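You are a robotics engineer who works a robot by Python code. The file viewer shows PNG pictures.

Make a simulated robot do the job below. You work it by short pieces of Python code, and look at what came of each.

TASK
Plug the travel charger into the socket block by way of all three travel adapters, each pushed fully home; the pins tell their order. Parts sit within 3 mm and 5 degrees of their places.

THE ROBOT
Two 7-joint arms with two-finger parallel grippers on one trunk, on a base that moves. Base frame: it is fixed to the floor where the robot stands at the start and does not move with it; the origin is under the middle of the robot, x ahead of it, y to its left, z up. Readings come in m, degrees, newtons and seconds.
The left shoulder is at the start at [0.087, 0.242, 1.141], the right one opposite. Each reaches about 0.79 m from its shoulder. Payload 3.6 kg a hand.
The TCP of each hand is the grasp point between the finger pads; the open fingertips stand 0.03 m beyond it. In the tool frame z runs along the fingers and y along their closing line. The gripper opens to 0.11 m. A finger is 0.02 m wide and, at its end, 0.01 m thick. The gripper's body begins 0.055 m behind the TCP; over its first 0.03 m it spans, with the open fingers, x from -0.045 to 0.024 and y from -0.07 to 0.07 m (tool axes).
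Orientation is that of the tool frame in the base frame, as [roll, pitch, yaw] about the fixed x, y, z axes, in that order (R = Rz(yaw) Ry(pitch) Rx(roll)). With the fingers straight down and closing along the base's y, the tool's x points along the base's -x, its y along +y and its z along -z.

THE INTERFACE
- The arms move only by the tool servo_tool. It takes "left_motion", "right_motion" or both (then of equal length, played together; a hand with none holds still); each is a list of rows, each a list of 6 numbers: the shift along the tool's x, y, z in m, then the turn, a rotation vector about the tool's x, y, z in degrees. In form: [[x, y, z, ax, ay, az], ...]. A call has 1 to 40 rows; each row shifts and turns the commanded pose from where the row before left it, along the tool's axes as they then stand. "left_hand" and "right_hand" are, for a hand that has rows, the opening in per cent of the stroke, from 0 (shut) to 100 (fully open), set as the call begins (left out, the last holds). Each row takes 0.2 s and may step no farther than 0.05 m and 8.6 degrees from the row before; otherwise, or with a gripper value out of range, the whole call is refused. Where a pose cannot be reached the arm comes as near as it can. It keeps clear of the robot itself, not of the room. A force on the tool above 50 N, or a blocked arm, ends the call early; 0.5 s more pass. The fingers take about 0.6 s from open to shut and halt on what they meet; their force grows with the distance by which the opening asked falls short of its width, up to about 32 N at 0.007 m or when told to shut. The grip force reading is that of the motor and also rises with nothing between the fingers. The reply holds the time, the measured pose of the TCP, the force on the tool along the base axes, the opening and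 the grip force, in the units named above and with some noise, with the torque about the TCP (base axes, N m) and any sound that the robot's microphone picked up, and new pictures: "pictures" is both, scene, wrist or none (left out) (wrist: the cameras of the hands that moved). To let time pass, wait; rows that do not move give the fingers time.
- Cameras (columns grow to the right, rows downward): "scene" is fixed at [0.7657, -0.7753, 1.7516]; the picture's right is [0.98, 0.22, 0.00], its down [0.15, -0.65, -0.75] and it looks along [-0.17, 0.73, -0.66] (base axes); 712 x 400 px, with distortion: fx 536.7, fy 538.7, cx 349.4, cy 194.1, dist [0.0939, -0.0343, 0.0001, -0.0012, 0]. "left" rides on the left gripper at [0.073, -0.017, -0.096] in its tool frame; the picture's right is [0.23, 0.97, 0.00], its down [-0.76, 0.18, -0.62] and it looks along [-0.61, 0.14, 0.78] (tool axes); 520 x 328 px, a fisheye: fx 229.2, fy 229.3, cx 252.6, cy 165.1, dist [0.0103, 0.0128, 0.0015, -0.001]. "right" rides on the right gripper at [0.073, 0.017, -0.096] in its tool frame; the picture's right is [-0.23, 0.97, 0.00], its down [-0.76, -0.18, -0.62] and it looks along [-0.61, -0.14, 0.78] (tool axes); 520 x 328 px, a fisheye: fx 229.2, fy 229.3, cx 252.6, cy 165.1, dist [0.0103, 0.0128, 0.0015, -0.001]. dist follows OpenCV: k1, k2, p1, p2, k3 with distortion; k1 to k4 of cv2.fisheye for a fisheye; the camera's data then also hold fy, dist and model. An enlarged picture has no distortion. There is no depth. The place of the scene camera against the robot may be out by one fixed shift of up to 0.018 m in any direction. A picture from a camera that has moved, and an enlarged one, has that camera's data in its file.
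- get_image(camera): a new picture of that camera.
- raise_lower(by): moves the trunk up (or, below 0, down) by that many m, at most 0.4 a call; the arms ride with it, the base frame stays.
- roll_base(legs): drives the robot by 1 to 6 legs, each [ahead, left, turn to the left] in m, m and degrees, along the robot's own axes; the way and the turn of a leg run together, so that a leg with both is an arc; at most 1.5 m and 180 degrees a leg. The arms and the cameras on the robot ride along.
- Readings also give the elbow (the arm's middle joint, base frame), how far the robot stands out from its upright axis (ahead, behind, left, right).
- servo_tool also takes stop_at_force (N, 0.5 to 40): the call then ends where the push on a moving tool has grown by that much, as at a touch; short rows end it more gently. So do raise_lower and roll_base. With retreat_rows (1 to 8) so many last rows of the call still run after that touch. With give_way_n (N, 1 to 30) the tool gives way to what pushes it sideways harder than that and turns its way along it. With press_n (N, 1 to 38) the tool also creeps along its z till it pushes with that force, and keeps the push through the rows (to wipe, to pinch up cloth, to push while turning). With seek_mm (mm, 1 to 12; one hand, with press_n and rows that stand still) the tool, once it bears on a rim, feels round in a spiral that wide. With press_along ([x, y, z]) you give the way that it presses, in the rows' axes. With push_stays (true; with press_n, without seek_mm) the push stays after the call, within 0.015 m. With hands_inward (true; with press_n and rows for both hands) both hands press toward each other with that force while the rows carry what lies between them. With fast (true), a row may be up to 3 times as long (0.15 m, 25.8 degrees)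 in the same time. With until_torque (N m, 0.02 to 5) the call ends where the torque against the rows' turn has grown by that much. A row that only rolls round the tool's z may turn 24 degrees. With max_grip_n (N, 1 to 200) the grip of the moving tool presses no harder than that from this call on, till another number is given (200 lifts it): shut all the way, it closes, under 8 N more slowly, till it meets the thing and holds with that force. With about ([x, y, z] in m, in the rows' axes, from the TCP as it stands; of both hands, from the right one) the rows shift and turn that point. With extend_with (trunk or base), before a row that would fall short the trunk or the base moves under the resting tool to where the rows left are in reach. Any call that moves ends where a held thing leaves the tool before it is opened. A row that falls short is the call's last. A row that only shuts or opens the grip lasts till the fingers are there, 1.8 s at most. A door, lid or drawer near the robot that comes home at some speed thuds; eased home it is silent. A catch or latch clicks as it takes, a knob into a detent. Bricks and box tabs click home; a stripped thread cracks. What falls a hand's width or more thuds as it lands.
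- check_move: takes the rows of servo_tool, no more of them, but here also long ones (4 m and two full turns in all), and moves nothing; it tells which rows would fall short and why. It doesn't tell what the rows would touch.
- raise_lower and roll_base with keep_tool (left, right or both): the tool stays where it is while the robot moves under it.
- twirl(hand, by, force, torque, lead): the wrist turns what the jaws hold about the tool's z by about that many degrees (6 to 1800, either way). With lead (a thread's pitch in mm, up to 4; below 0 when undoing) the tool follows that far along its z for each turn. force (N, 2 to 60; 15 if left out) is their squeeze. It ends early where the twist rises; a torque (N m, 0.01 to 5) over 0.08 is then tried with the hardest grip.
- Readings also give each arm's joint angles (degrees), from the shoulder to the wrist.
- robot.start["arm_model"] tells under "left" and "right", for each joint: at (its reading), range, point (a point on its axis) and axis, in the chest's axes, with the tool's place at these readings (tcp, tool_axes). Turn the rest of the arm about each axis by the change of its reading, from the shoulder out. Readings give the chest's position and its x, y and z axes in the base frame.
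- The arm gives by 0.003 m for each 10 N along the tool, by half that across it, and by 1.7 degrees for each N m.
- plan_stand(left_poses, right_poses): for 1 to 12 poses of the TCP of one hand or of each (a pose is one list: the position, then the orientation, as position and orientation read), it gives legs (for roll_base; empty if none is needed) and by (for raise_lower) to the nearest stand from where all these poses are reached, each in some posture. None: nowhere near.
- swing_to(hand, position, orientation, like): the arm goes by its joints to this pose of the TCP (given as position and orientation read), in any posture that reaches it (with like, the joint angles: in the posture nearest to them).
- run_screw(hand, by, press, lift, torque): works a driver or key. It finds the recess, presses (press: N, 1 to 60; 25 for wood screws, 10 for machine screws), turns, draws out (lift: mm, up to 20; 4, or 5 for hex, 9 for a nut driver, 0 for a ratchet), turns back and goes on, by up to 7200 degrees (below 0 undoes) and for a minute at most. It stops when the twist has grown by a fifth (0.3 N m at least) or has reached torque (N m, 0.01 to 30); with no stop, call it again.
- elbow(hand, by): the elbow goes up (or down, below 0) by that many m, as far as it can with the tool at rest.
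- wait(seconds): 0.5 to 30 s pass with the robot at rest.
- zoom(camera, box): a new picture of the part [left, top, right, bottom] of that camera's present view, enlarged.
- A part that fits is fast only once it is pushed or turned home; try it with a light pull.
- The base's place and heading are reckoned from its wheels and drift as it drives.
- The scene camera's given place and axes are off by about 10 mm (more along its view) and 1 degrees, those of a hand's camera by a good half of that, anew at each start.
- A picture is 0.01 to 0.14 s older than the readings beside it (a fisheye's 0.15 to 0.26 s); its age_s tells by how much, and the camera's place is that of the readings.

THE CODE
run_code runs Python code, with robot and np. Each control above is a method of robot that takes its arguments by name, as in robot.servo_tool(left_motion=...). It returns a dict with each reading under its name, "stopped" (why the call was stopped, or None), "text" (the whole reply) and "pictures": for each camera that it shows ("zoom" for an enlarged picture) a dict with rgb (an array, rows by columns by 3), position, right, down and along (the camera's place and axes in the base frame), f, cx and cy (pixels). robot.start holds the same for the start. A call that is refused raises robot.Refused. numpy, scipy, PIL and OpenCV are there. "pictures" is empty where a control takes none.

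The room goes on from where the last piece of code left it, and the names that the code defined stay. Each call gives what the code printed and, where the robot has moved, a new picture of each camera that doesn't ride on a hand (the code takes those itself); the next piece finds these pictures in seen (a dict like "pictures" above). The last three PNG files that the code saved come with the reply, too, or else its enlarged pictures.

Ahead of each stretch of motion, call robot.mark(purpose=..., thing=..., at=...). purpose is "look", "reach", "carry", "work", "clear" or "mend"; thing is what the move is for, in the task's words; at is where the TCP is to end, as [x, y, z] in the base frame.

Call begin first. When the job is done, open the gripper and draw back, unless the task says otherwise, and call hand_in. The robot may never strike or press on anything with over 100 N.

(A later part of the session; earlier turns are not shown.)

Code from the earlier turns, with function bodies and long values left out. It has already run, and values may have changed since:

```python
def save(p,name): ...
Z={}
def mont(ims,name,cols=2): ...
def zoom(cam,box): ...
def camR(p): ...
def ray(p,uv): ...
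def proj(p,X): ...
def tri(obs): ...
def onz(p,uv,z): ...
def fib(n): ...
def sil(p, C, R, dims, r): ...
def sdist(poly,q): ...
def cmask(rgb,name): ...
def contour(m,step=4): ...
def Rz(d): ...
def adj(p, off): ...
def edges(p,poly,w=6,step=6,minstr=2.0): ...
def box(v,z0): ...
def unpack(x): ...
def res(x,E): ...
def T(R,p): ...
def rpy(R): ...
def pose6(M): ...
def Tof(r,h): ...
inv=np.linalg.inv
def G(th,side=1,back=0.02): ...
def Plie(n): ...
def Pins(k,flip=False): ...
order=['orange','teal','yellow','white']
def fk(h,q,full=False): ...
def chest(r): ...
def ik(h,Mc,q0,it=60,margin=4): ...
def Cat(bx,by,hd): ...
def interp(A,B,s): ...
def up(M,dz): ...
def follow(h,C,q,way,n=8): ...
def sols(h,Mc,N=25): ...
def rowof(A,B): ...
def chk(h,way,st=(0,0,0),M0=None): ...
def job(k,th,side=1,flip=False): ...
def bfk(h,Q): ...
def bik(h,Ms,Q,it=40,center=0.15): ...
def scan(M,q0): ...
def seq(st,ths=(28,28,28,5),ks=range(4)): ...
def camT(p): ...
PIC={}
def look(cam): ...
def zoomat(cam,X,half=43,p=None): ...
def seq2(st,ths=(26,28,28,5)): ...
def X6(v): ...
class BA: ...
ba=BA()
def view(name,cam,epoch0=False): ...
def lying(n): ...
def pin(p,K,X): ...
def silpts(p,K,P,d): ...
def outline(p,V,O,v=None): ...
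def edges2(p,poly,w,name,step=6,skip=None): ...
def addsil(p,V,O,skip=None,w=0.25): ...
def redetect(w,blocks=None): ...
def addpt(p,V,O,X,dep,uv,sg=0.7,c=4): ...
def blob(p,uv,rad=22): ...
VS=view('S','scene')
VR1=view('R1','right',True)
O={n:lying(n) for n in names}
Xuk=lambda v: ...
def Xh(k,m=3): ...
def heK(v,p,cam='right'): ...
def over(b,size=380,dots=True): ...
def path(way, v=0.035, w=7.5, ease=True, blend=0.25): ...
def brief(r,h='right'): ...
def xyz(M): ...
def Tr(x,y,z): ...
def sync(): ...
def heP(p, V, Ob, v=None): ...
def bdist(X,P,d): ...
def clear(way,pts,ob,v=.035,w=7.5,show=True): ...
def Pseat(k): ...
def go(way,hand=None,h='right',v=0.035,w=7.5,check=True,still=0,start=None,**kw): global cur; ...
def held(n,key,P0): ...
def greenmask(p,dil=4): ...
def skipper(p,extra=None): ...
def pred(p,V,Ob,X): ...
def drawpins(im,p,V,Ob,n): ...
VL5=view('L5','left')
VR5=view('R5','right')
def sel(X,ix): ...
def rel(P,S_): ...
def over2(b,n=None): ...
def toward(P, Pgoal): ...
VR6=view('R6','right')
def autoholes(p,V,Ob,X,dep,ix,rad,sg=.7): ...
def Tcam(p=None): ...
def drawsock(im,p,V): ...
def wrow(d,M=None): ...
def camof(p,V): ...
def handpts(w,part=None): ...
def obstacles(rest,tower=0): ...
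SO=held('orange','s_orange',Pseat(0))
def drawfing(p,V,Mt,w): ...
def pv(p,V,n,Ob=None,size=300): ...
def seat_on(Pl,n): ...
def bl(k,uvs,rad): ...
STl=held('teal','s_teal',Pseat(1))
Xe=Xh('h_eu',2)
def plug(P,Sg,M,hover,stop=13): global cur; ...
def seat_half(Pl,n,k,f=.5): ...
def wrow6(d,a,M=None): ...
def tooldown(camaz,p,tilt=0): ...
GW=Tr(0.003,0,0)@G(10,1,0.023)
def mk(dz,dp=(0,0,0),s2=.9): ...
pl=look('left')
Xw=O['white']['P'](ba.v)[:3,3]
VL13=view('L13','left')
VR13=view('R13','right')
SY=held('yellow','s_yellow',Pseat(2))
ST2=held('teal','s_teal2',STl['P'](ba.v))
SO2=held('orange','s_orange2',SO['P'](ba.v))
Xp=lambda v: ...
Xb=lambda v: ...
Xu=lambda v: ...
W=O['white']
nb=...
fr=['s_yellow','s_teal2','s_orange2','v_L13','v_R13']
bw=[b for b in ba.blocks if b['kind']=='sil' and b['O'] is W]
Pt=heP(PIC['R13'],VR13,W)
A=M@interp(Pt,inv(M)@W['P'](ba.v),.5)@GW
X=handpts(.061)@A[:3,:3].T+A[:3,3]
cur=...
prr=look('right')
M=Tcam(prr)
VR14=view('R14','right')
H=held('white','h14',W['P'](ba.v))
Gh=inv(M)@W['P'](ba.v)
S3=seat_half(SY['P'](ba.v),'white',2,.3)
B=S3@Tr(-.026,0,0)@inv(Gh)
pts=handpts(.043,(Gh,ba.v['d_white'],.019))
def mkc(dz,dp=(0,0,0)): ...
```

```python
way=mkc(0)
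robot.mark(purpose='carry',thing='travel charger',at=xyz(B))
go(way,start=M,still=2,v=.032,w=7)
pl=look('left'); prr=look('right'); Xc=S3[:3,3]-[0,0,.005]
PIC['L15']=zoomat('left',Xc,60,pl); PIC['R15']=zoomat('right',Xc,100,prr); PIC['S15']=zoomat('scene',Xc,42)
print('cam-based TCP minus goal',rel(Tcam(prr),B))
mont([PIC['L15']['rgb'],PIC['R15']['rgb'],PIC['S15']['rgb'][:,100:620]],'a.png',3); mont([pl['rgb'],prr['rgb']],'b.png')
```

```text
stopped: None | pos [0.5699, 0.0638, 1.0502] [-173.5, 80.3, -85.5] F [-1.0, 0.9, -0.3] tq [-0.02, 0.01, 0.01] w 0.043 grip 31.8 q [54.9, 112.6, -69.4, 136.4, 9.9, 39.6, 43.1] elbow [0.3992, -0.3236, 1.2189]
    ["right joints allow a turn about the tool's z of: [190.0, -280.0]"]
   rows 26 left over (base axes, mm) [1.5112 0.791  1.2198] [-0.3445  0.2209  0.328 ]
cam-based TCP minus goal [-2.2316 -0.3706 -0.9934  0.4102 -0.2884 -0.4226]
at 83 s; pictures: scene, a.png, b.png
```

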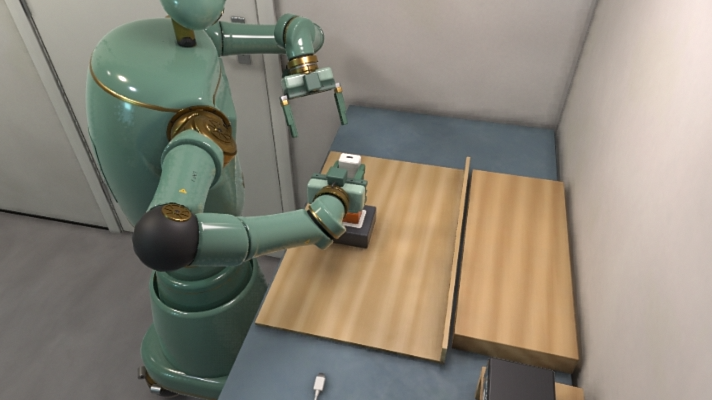

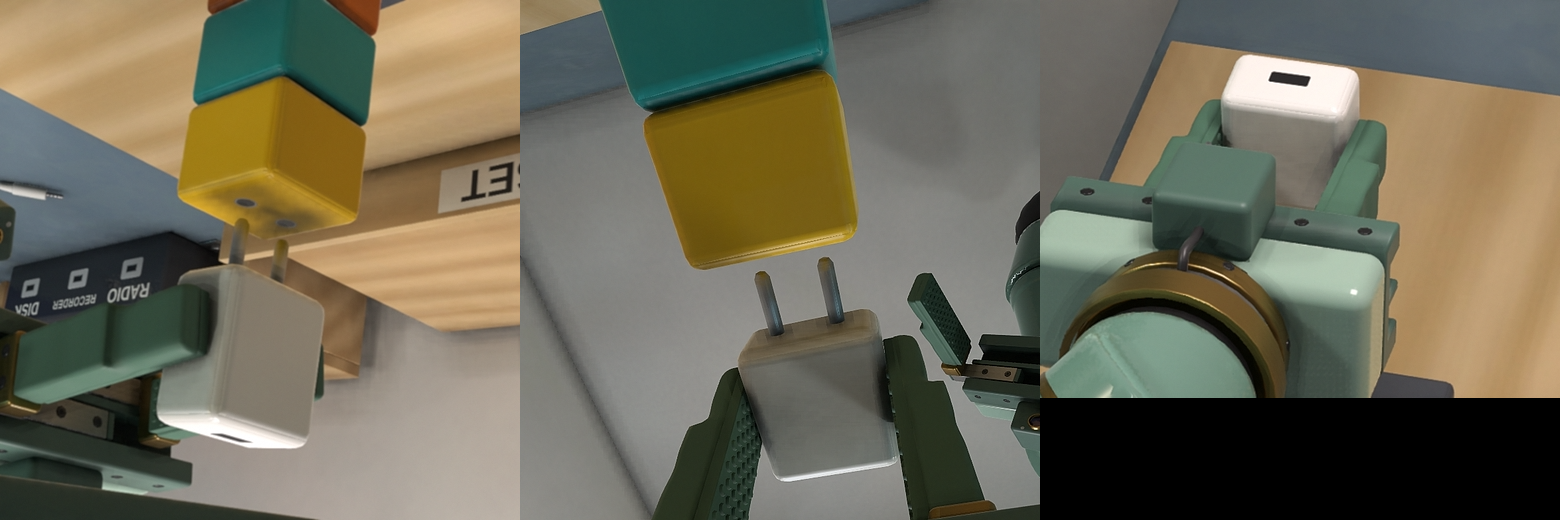

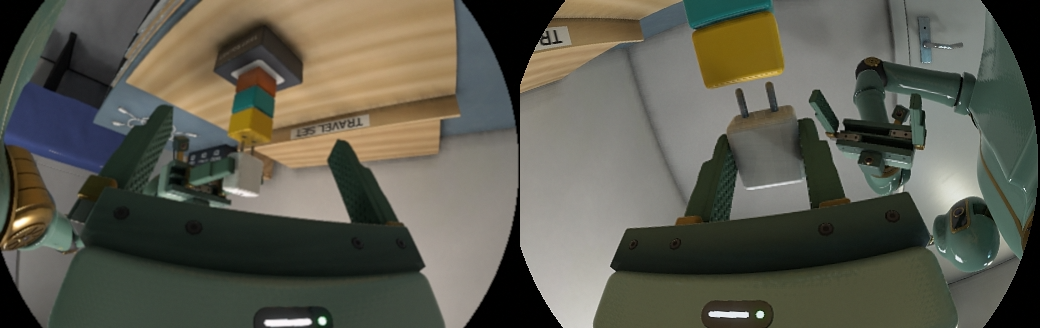

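```python
VL15=view('L15','left'); VR15=view('R15','right'); M15=Tcam(prr); H=held('white','h15',M15@Gh)
print(pred(PIC['L15'],VL15,H,Xp(ba.v)).round(),pred(PIC['R15'],VR15,H,Xp(ba.v)).round(),pred(PIC['L15'],VL15,SY,Xe(ba.v)).round())
PIC['L15s']=zoomat('left',[.573,.088,.90],55,pl)
nb=[addpt(PIC['L15'],VL15,H,Xp,['wp'],[(282,239.5),(242,218.5)],1.2),addpt(PIC['R15'],VR15,H,Xp,['wp'],[(240.5,271),(304.5,257)],.8),
 addpt(PIC['S15'],VS,H,Xu,['wp'],bl('S15',[(349,79)],28),.8),addpt(PIC['L15'],VL15,SY,Xe,['h_eu'],[(285,223),(245,202.5)],.8)]
fr=['h15','v_L15','v_R15']; ba.solve(fr,it=5)
nb+=[addsil(PIC['L15'],VL15,H,skip=lambda q:q[0]<200 and 280<q[1]<375),addsil(PIC['R15'],VR15,H,skip=lambda q:(q[0]<245 and 368<q[1]<445) or (q[0]>355 and 335<q[1]<440)),addsil(PIC['S15'],VS,H,skip=lambda q:q[1]>118),
 addsil(PIC['L15'],VL15,SY),addsil(PIC['R15'],VR15,SY),addsil(PIC['R15'],VR15,ST2,skip=lambda q:q[1]>60 and 135<q[0]<305),addsil(PIC['L15s'],VL15,O['sock'],skip=lambda q:q[1]>290 and 175<q[0]<345),addsil(PIC['L15s'],VL15,ST2,skip=lambda q:q[1]>385)]
fr+=['s_yellow']
for w in (9,5,3): redetect(w,nb); ba.solve(fr,it=3)
print('vs yellow',rel(H['P'](ba.v),seat_on(SY['P'](ba.v),'white')))
ba.solve(it=3); sync()
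for n in fr: print(n,ba.v[n],ba.sd[n])
S3=seat_on(SY['P'](ba.v),'white'); P15=H['P'](ba.v)
print('in the seat frame (a,w,u)',np.array(rowof(S3,P15))*[1e3,1e3,1e3,1,1,1],'\nyellow - seat',rel(SY['P'](ba.v),Pseat(2)),'teal',rel(ST2['P'](ba.v),Pseat(1)))
Py=SY['P'](ba.v); tips=(np.array(Xp(ba.v))@P15[:3,:3].T+P15[:3,3]-Py[:3,3])@Py[:3,:3]; print('tips - holes (a,w,u)',(tips-np.array(Xe(ba.v)))*1e3,ba.v['wp'],ba.v['h_eu'])
for b in nb: print(b['kind'],b['V'].get('name'),b['O'].get('n'),round(float(np.median(np.abs(b['f'](ba.v)))),2),end='; ')
mont([over2(nb[4],'white'),over2(nb[5],'white'),over2(nb[7]),over2(nb[8])],'a.png',2)
```

```text
[[281. 236.]
 [241. 215.]] [[240. 268.]
 [304. 254.]] [[288. 220.]
 [249. 198.]]
vs yellow [-1.0832 -0.4033 25.1138  2.5598  0.3494 -0.092 ]
h15 [-0.0002  0.0007  0.      0.0081  0.0247  0.0026] [0.0004 0.0003 0.0004 0.0102 0.0067 0.0034]
v_L15 [ 0.0005 -0.0005  0.      0.0005  0.0008  0.0001] [0.0004 0.0004 0.0004 0.0011 0.0012 0.001 ]
v_R15 [-0.0005 -0.0005 -0.0002  0.0003 -0.0004  0.    ] [0.0004 0.0004 0.0005 0.0014 0.0014 0.0014]
s_yellow [ 0.     -0.      0.0004  0.0097 -0.0166  0.0192] [0.0004 0.0003 0.0004 0.0055 0.0041 0.003 ]
in the seat frame (a,w,u) [-25.0971  -0.6414   0.7671   0.5225   2.441   -0.3015] 
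yellow - seat [-0.0647 -0.019  -0.6584 -0.981  -1.0747 -0.4888] teal [ 1.8417 -2.2023 -2.7869  0.1019 -0.8139 -0.1904]
tips - holes (a,w,u) [[-6.0655 -0.8513 -0.5087]
 [-6.1692 -0.8743 -0.6798]] [ 0.0095  0.019   0.0004 -0.0004] [ 0.0095 -0.      0.    ]
pt L15 white 0.77; pt R15 white 0.44; pt S white 1.23; pt L15 yellow 0.85; sil L15 white 0.39; sil R15 white 0.41; sil S white 0.4; sil L15 yellow 0.95; sil R15 yellow 0.82; sil R15 teal 0.69; sil L15 sock 0.47; sil L15 teal 0.42;
at 83 s; pictures: a.png
```

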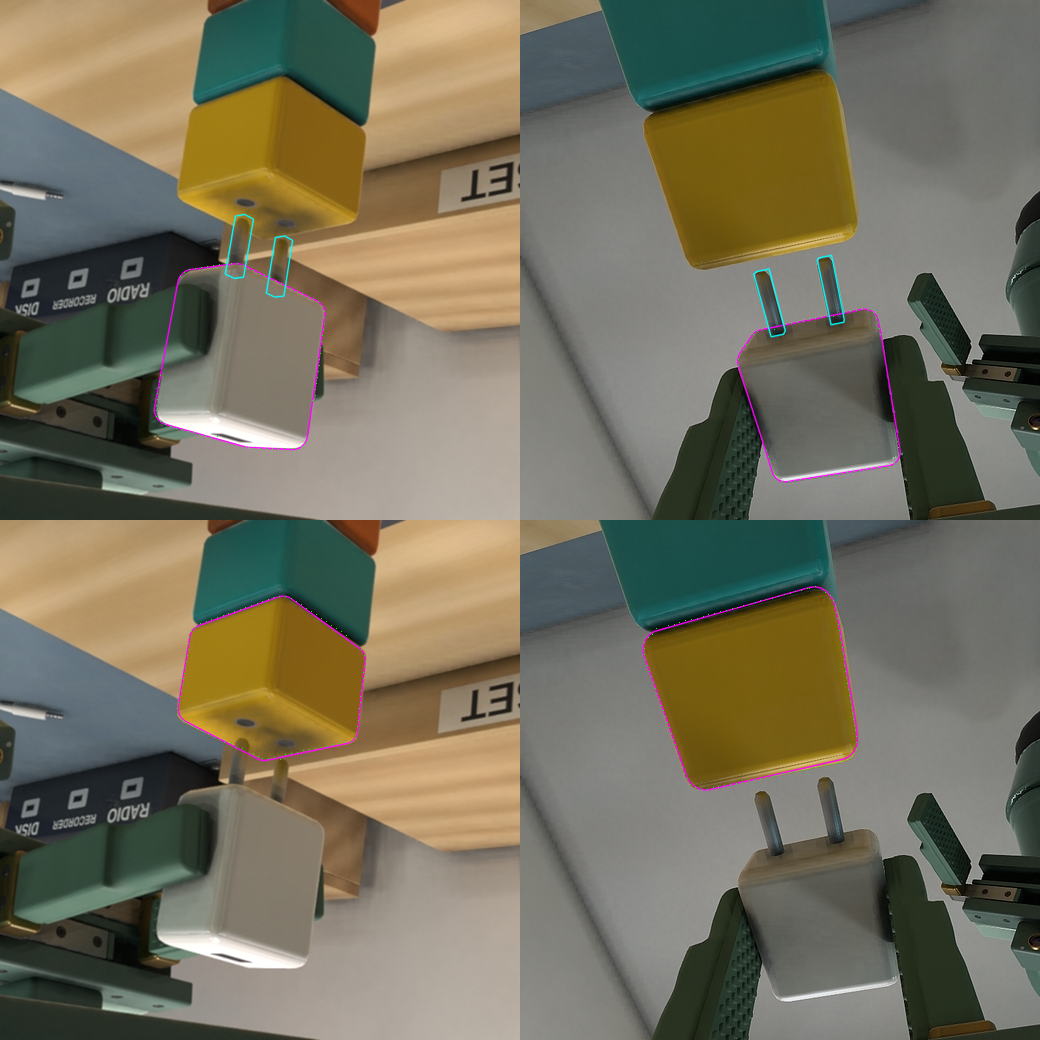

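```python
nb[8]['skip']=lambda q:q[1]<118-(q[0]-125)*.2+6
nb[9]['skip']=None
ba.sg['wp'][2]=1e-5; ba.v['wp'][2]=0; ba.sg['h_eu'][1]=1e-5; ba.v['h_eu'][1]=0
for w in (6,4,3): redetect(w,nb); ba.solve(fr+['s_teal2'],it=3)
ba.solve(it=3); sync()
S3=seat_on(SY['P'](ba.v),'white'); P15=H['P'](ba.v)
print(ba.v['h15'],ba.sd['h15'])
print('in the seat frame (a,w,u)',np.array(rowof(S3,P15))*[1e3,1e3,1e3,1,1,1],'\nyellow - seat',rel(SY['P'](ba.v),Pseat(2)),'teal',rel(ST2['P'](ba.v),Pseat(1)),'\ncharger vs plumb',rel(P15,Pseat(3)))
Py=SY['P'](ba.v); tips=(np.array(Xp(ba.v))@P15[:3,:3].T+P15[:3,3]-Py[:3,3])@Py[:3,:3]; print('tips - holes (a,w,u)',(tips-np.array(Xe(ba.v)))*1e3)
for b in nb: print(b['kind'],b['V'].get('name'),b['O'].get('n'),round(float(np.median(np.abs(b['f'](ba.v)))),2),end='; ')
```

```text
[-0.0003  0.0007  0.0001  0.0093  0.0185  0.0019] [0.0004 0.0003 0.0004 0.0104 0.0066 0.0034]
in the seat frame (a,w,u) [-25.0832  -0.5681   0.9614   0.3213   2.2369  -0.4218] 
yellow - seat [ 0.0085  0.009  -0.6404 -1.1312 -1.1453 -0.7881] teal [ 0.5211 -0.7263 -1.4711  0.5189 -1.303   0.1956] 
charger vs plumb [-1.9105  0.3853 24.4233  1.1221 -0.804  -1.0903]
tips - holes (a,w,u) [[-5.9677 -0.856  -0.6631]
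 [-6.1098 -0.9038 -0.7671]]
pt L15 white 1.04; pt R15 white 0.38; pt S white 1.4; pt L15 yellow 0.88; sil L15 white 0.38; sil R15 white 0.31; sil S white 0.44; sil L15 yellow 1.1; sil R15 yellow 0.65; sil R15 teal 0.23; sil L15 sock 0.31; sil L15 teal 0.37;
at 83 s; pictures: none, as the robot has not moved
```

```python
S3=seat_half(SY['P'](ba.v),'white',2,.5)
robot.mark(purpose='work',thing='travel charger into the yellow adapter',at=xyz(S3@inv(P15)@M15))
Mn=plug(P15,S3,M15,.022,stop=12)
Xc=S3[:3,3]-[0,0,.025]
mont([zoomat('left',Xc,60)['rgb'],zoomat('right',Xc+[0,0,.01],100)['rgb']],'a.png')
```

```text
stopped: stopped in row 10 (right hand): the force on the tool changed by as much as was asked; the commanded pose now lies on the row's line, as far along as the tool got | pos [0.5731, 0.0633, 1.0301] [-175.2, 79.1, -86.5] F [-0.7, 1.0, 1.5] tq [0.08, 0.08, 0.03] w 0.043 grip 32.1 q [52.8, 110.3, -70.0, 134.9, 8.3, 39.2, 42.1] elbow [0.4066, -0.3212, 1.207]
    ["right joints allow a turn about the tool's z of: [190.0, -280.0]", "stopped in row 10 (right hand): the force on the tool changed by as much as was asked; the commanded pose now lies on the row's line, as far along as the tool got"]
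held - seat now [ 1.0036  0.2404  5.1635  0.3571 -0.0557  0.1128]
at 86 s; pictures: scene, a.png
```

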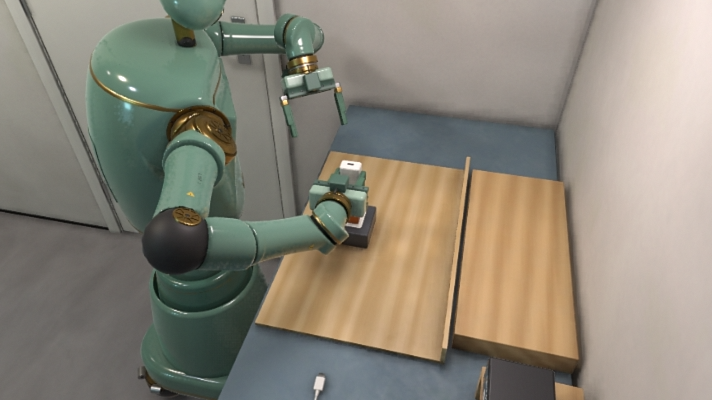

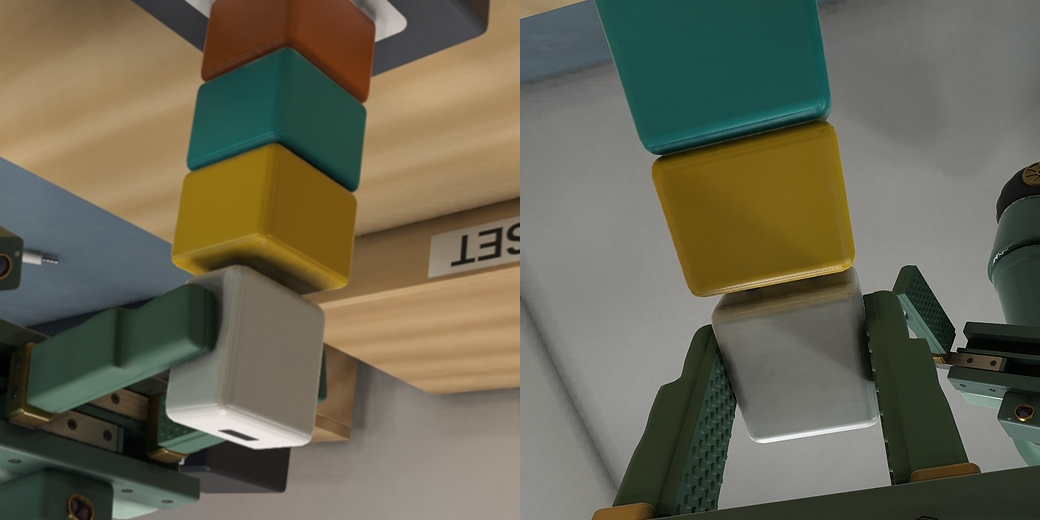

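```python
rows=[[0.]*6]+[wrow6([-.0001,0,0],[-.35,0,0])]*3+[[0.]*6]*4
cur=robot.servo_tool(right_motion=rows,press_n=30,press_along=wrow([0,0,-1])[:3]); brief(cur)
print('held - seat now',rel(Tcam()@inv(M15)@P15,S3),'vs plumb',rel(Tcam()@inv(M15)@P15,Pseat(3)))
mont([zoomat('left',Xc,60)['rgb'],zoomat('right',Xc+[0,0,.01],100)['rgb']],'a.png')
```

```text
stopped: None | pos [0.5717, 0.0646, 1.025] [-176.9, 79.7, -87.9] F [1.7, -1.7, 31.1] tq [0.89, 0.13, -0.09] w 0.043 grip 32.1 q [52.7, 109.4, -71.1, 134.0, 8.7, 39.9, 40.5] elbow [0.4143, -0.3189, 1.2065]
    ["right joints allow a turn about the tool's z of: [190.0, -280.0]", 'heard: snap']
held - seat now [ 1.746   1.8248 -1.1389  0.9746  0.2862  0.2748] vs plumb [ 1.1775  2.4099 -1.7884  0.4094 -0.2844 -0.1227]
at 87 s; pictures: scene, a.png
```

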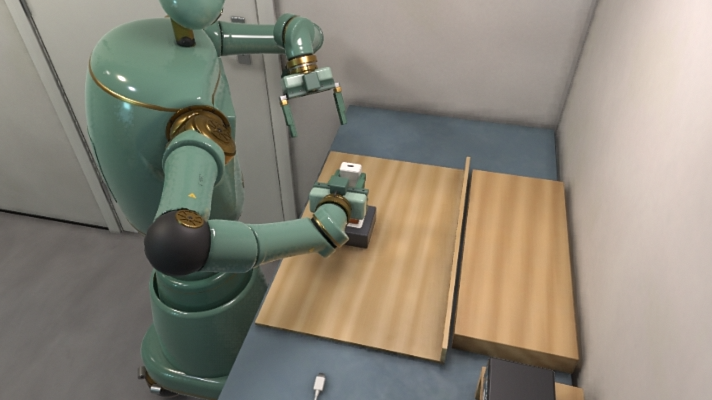

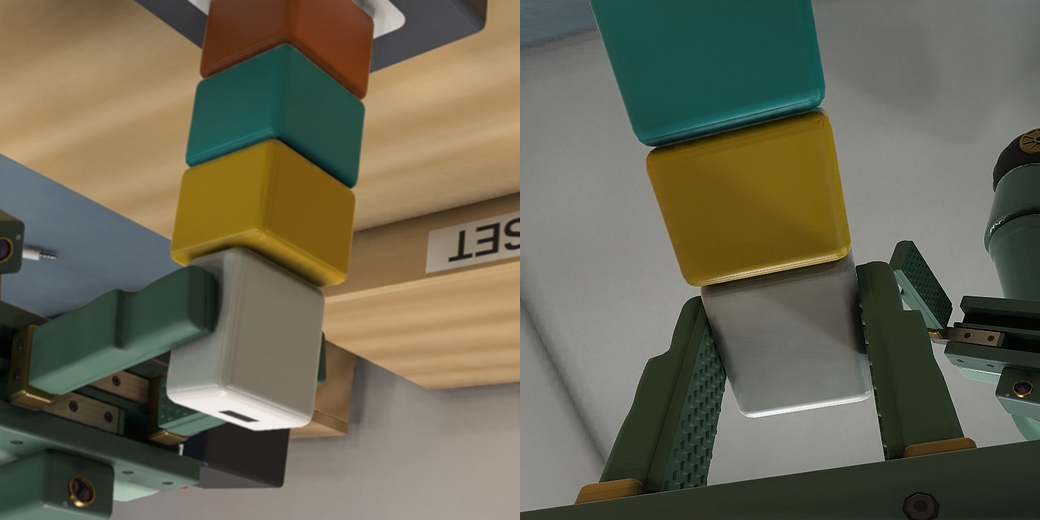

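```python
M=Tcam(); end=M@Tr(0,0,-.075); end=Tr(.01,-.02,0)@end
robot.mark(purpose='clear',thing='travel charger',at=xyz(end))
cur=robot.servo_tool(right_motion=[wrow6([0,0,.0037],[.55,0,0])]*2); brief(cur)
assert abs(cur['right_ft_force'][2])<9
cur=robot.servo_tool(right_motion=[wrow([0,0,.0005])],right_hand=80); brief(cur)
M=Tcam(); way=[M@Tr(0,0,-.045),Tr(.012,-.015,0)@M@Tr(0,0,-.075)]
clear(way,handpts(.088),obstacles([],4))
go(way,start=M,v=.025,still=2)
pl=look('left'); prr=look('right'); Xc=Pseat(1)[:3,3]+[0,0,.015]
PIC['L16']=zoomat('left',Xc,80,pl); PIC['R16']=zoomat('right',Xc,120,prr); PIC['S16']=zoomat('scene',Xc,62)
mont([PIC['L16']['rgb'],PIC['R16']['rgb'],PIC['S16']['rgb'][:,100:620]],'a.png',3)
```

```text
stopped: None | pos [0.5719, 0.0649, 1.0253] [-177.3, 79.4, -88.4] F [-0.3, 0.8, 5.7] tq [0.33, 0.18, 0.02] w 0.043 grip 31.9 q [52.5, 109.7, -70.5, 134.4, 8.4, 39.6, 41.3] elbow [0.4162, -0.3191, 1.2049]
    ["right joints allow a turn about the tool's z of: [190.0, -280.0]"]
stopped: None | pos [0.5728, 0.064, 1.0248] [-174.8, 78.6, -86.0] F [-0.6, -0.3, 0.7] tq [0.01, 0.02, 0.0] w 0.0877 grip 0.1 q [52.2, 109.9, -70.2, 134.6, 8.1, 38.9, 41.5] elbow [0.4108, -0.3193, 1.2101]
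    ["right joints allow a turn about the tool's z of: [190.0, -280.0]"]
{'board': (92, 0), 'rail': (206, 4), 'shelf': (224, 4), 'boxes': (234, 4), 'sock': (98, 0), 'tower': (22, 0), 'Lfing': (108, 0), 'Lbody': (175, 0)} 5
stopped: None | pos [0.5827, -0.0251, 1.0394] [-174.8, 78.6, -85.9] F [-0.5, -0.4, 0.1] tq [0.01, 0.02, 0.01] w 0.0877 grip 0.0 q [52.3, 120.6, -75.5, 124.7, -0.5, 63.9, 34.6] elbow [0.3702, -0.3219, 1.247]
    ["right joints allow a turn about the tool's z of: [200.0, -260.0]"]
   rows 8 left over (base axes, mm) [-1.1061  1.6932 -0.3504] [-0.0018 -0.1173 -0.065 ]
at 91 s; pictures: scene, a.png
```

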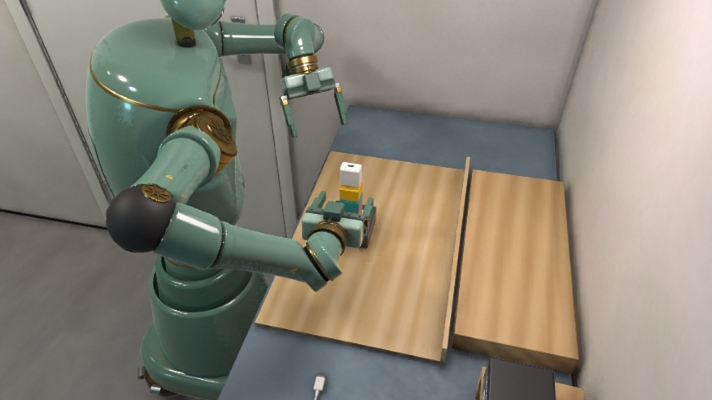

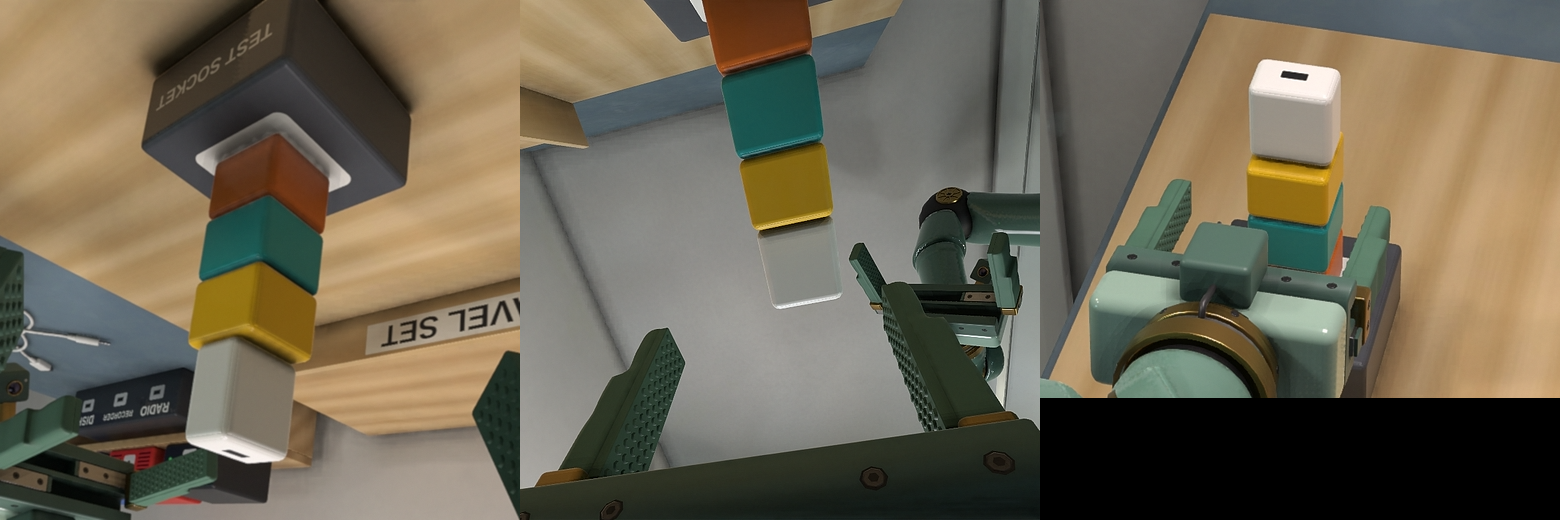

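```python
VL16=view('L16','left'); VR16=view('R16','right')
F=[held(n,'f_'+n,Pseat(k)) for k,n in enumerate(order)]
PIC['R16b']=zoomat('right',Pseat(2)[:3,3]+[0,0,.012],60,prr); PIC['R16a']=zoomat('right',Pseat(0)[:3,3]+[0,0,.015],60,prr)
def hidden(p,V,k):
    # skip outline points that a neighbour in the stack covers
    cz=V['K'](ba.v,p)[2,3]; polys=[outline(p,V,F[j]) for j in range(4) if j!=k and abs(Pseat(j)[2,3]-cz)<abs(Pseat(k)[2,3]-cz)]
    return lambda q:any(sdist(pl_,q[None])[0]<3 for pl_ in polys)
nb=[]
for key,V,ks in (('L16',VL16,range(4)),('R16',VR16,(1,2,3)),('R16b',VR16,(2,3)),('R16a',VR16,(0,1)),('S16',VS,(2,3))):
    for k in ks: nb.append(addsil(PIC[key],V,F[k],hidden(PIC[key],V,k)))
nb.append(addsil(PIC['L16'],VL16,O['sock'],skip=lambda q:q[1]>190 and 205<q[0]<335))
nb.append(addpt(PIC['S16'],VS,F[3],Xu,['wp'],bl('S16',[(354,75)],20),.8))
fr=['f_'+n for n in order]+['v_L16','v_R16']
for w in (9,6,4,3): redetect(w,nb); ba.solve(fr,it=3)
for k,n in enumerate(order):
    P=F[k]['P'](ba.v); print(n,'vs plumb place (mm, deg)',rel(P,Pseat(k)).round(1),'| vs part below',rel(P,seat_on(F[k-1]['P'](ba.v),n)).round(1) if k else '')
print('socket view residual',np.median(np.abs(nb[-2]['f'](ba.v))),ba.v['v_L16'])
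mont([PIC['R16a']['rgb'],PIC['R16b']['rgb']],'a.png')
```

```text
orange vs plumb place (mm, deg) [-0.  -0.2  0.2 -0.8  0.5  0.5] | vs part below 
teal vs plumb place (mm, deg) [ 0.  -0.3 -0.7 -2.2  0.1  0.1] | vs part below [-0.3 -0.5 -1.  -1.3 -0.5 -0.4]
yellow vs plumb place (mm, deg) [ 0.  -0.2 -1.1 -2.5 -2.1  0.3] | vs part below [-0.  -1.2 -0.3 -0.3 -2.2  0.2]
white vs plumb place (mm, deg) [-0.3  0.3 -0.1  0.4 -1.2  0.2] | vs part below [ 1.2 -1.3  1.1  2.9  1.   0. ]
socket view residual 0.2901632806277519 [ 0.0007  0.0003 -0.0004  0.0001  0.0007  0.0004]
at 91 s; pictures: a.png
```

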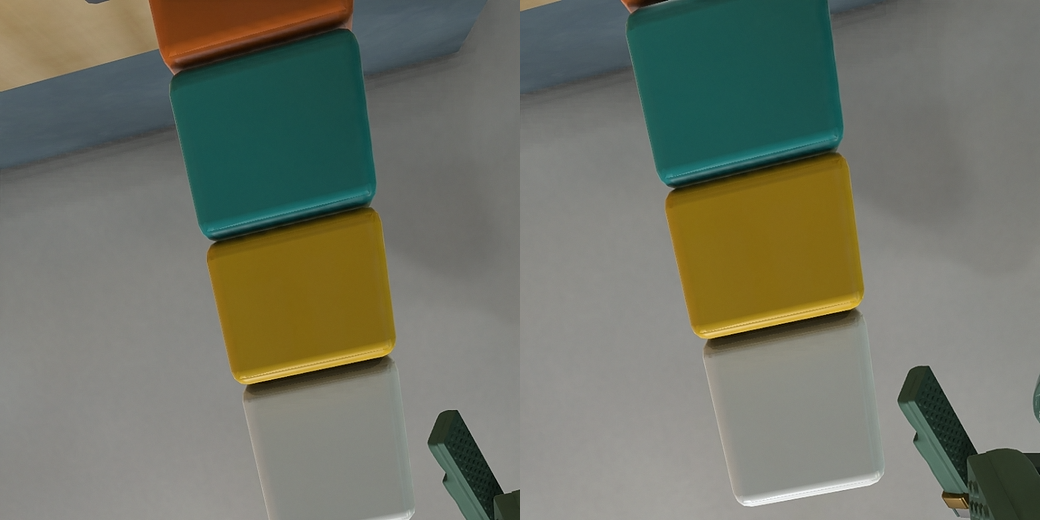

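Request:
hand_in()

```text
Handed in.
```

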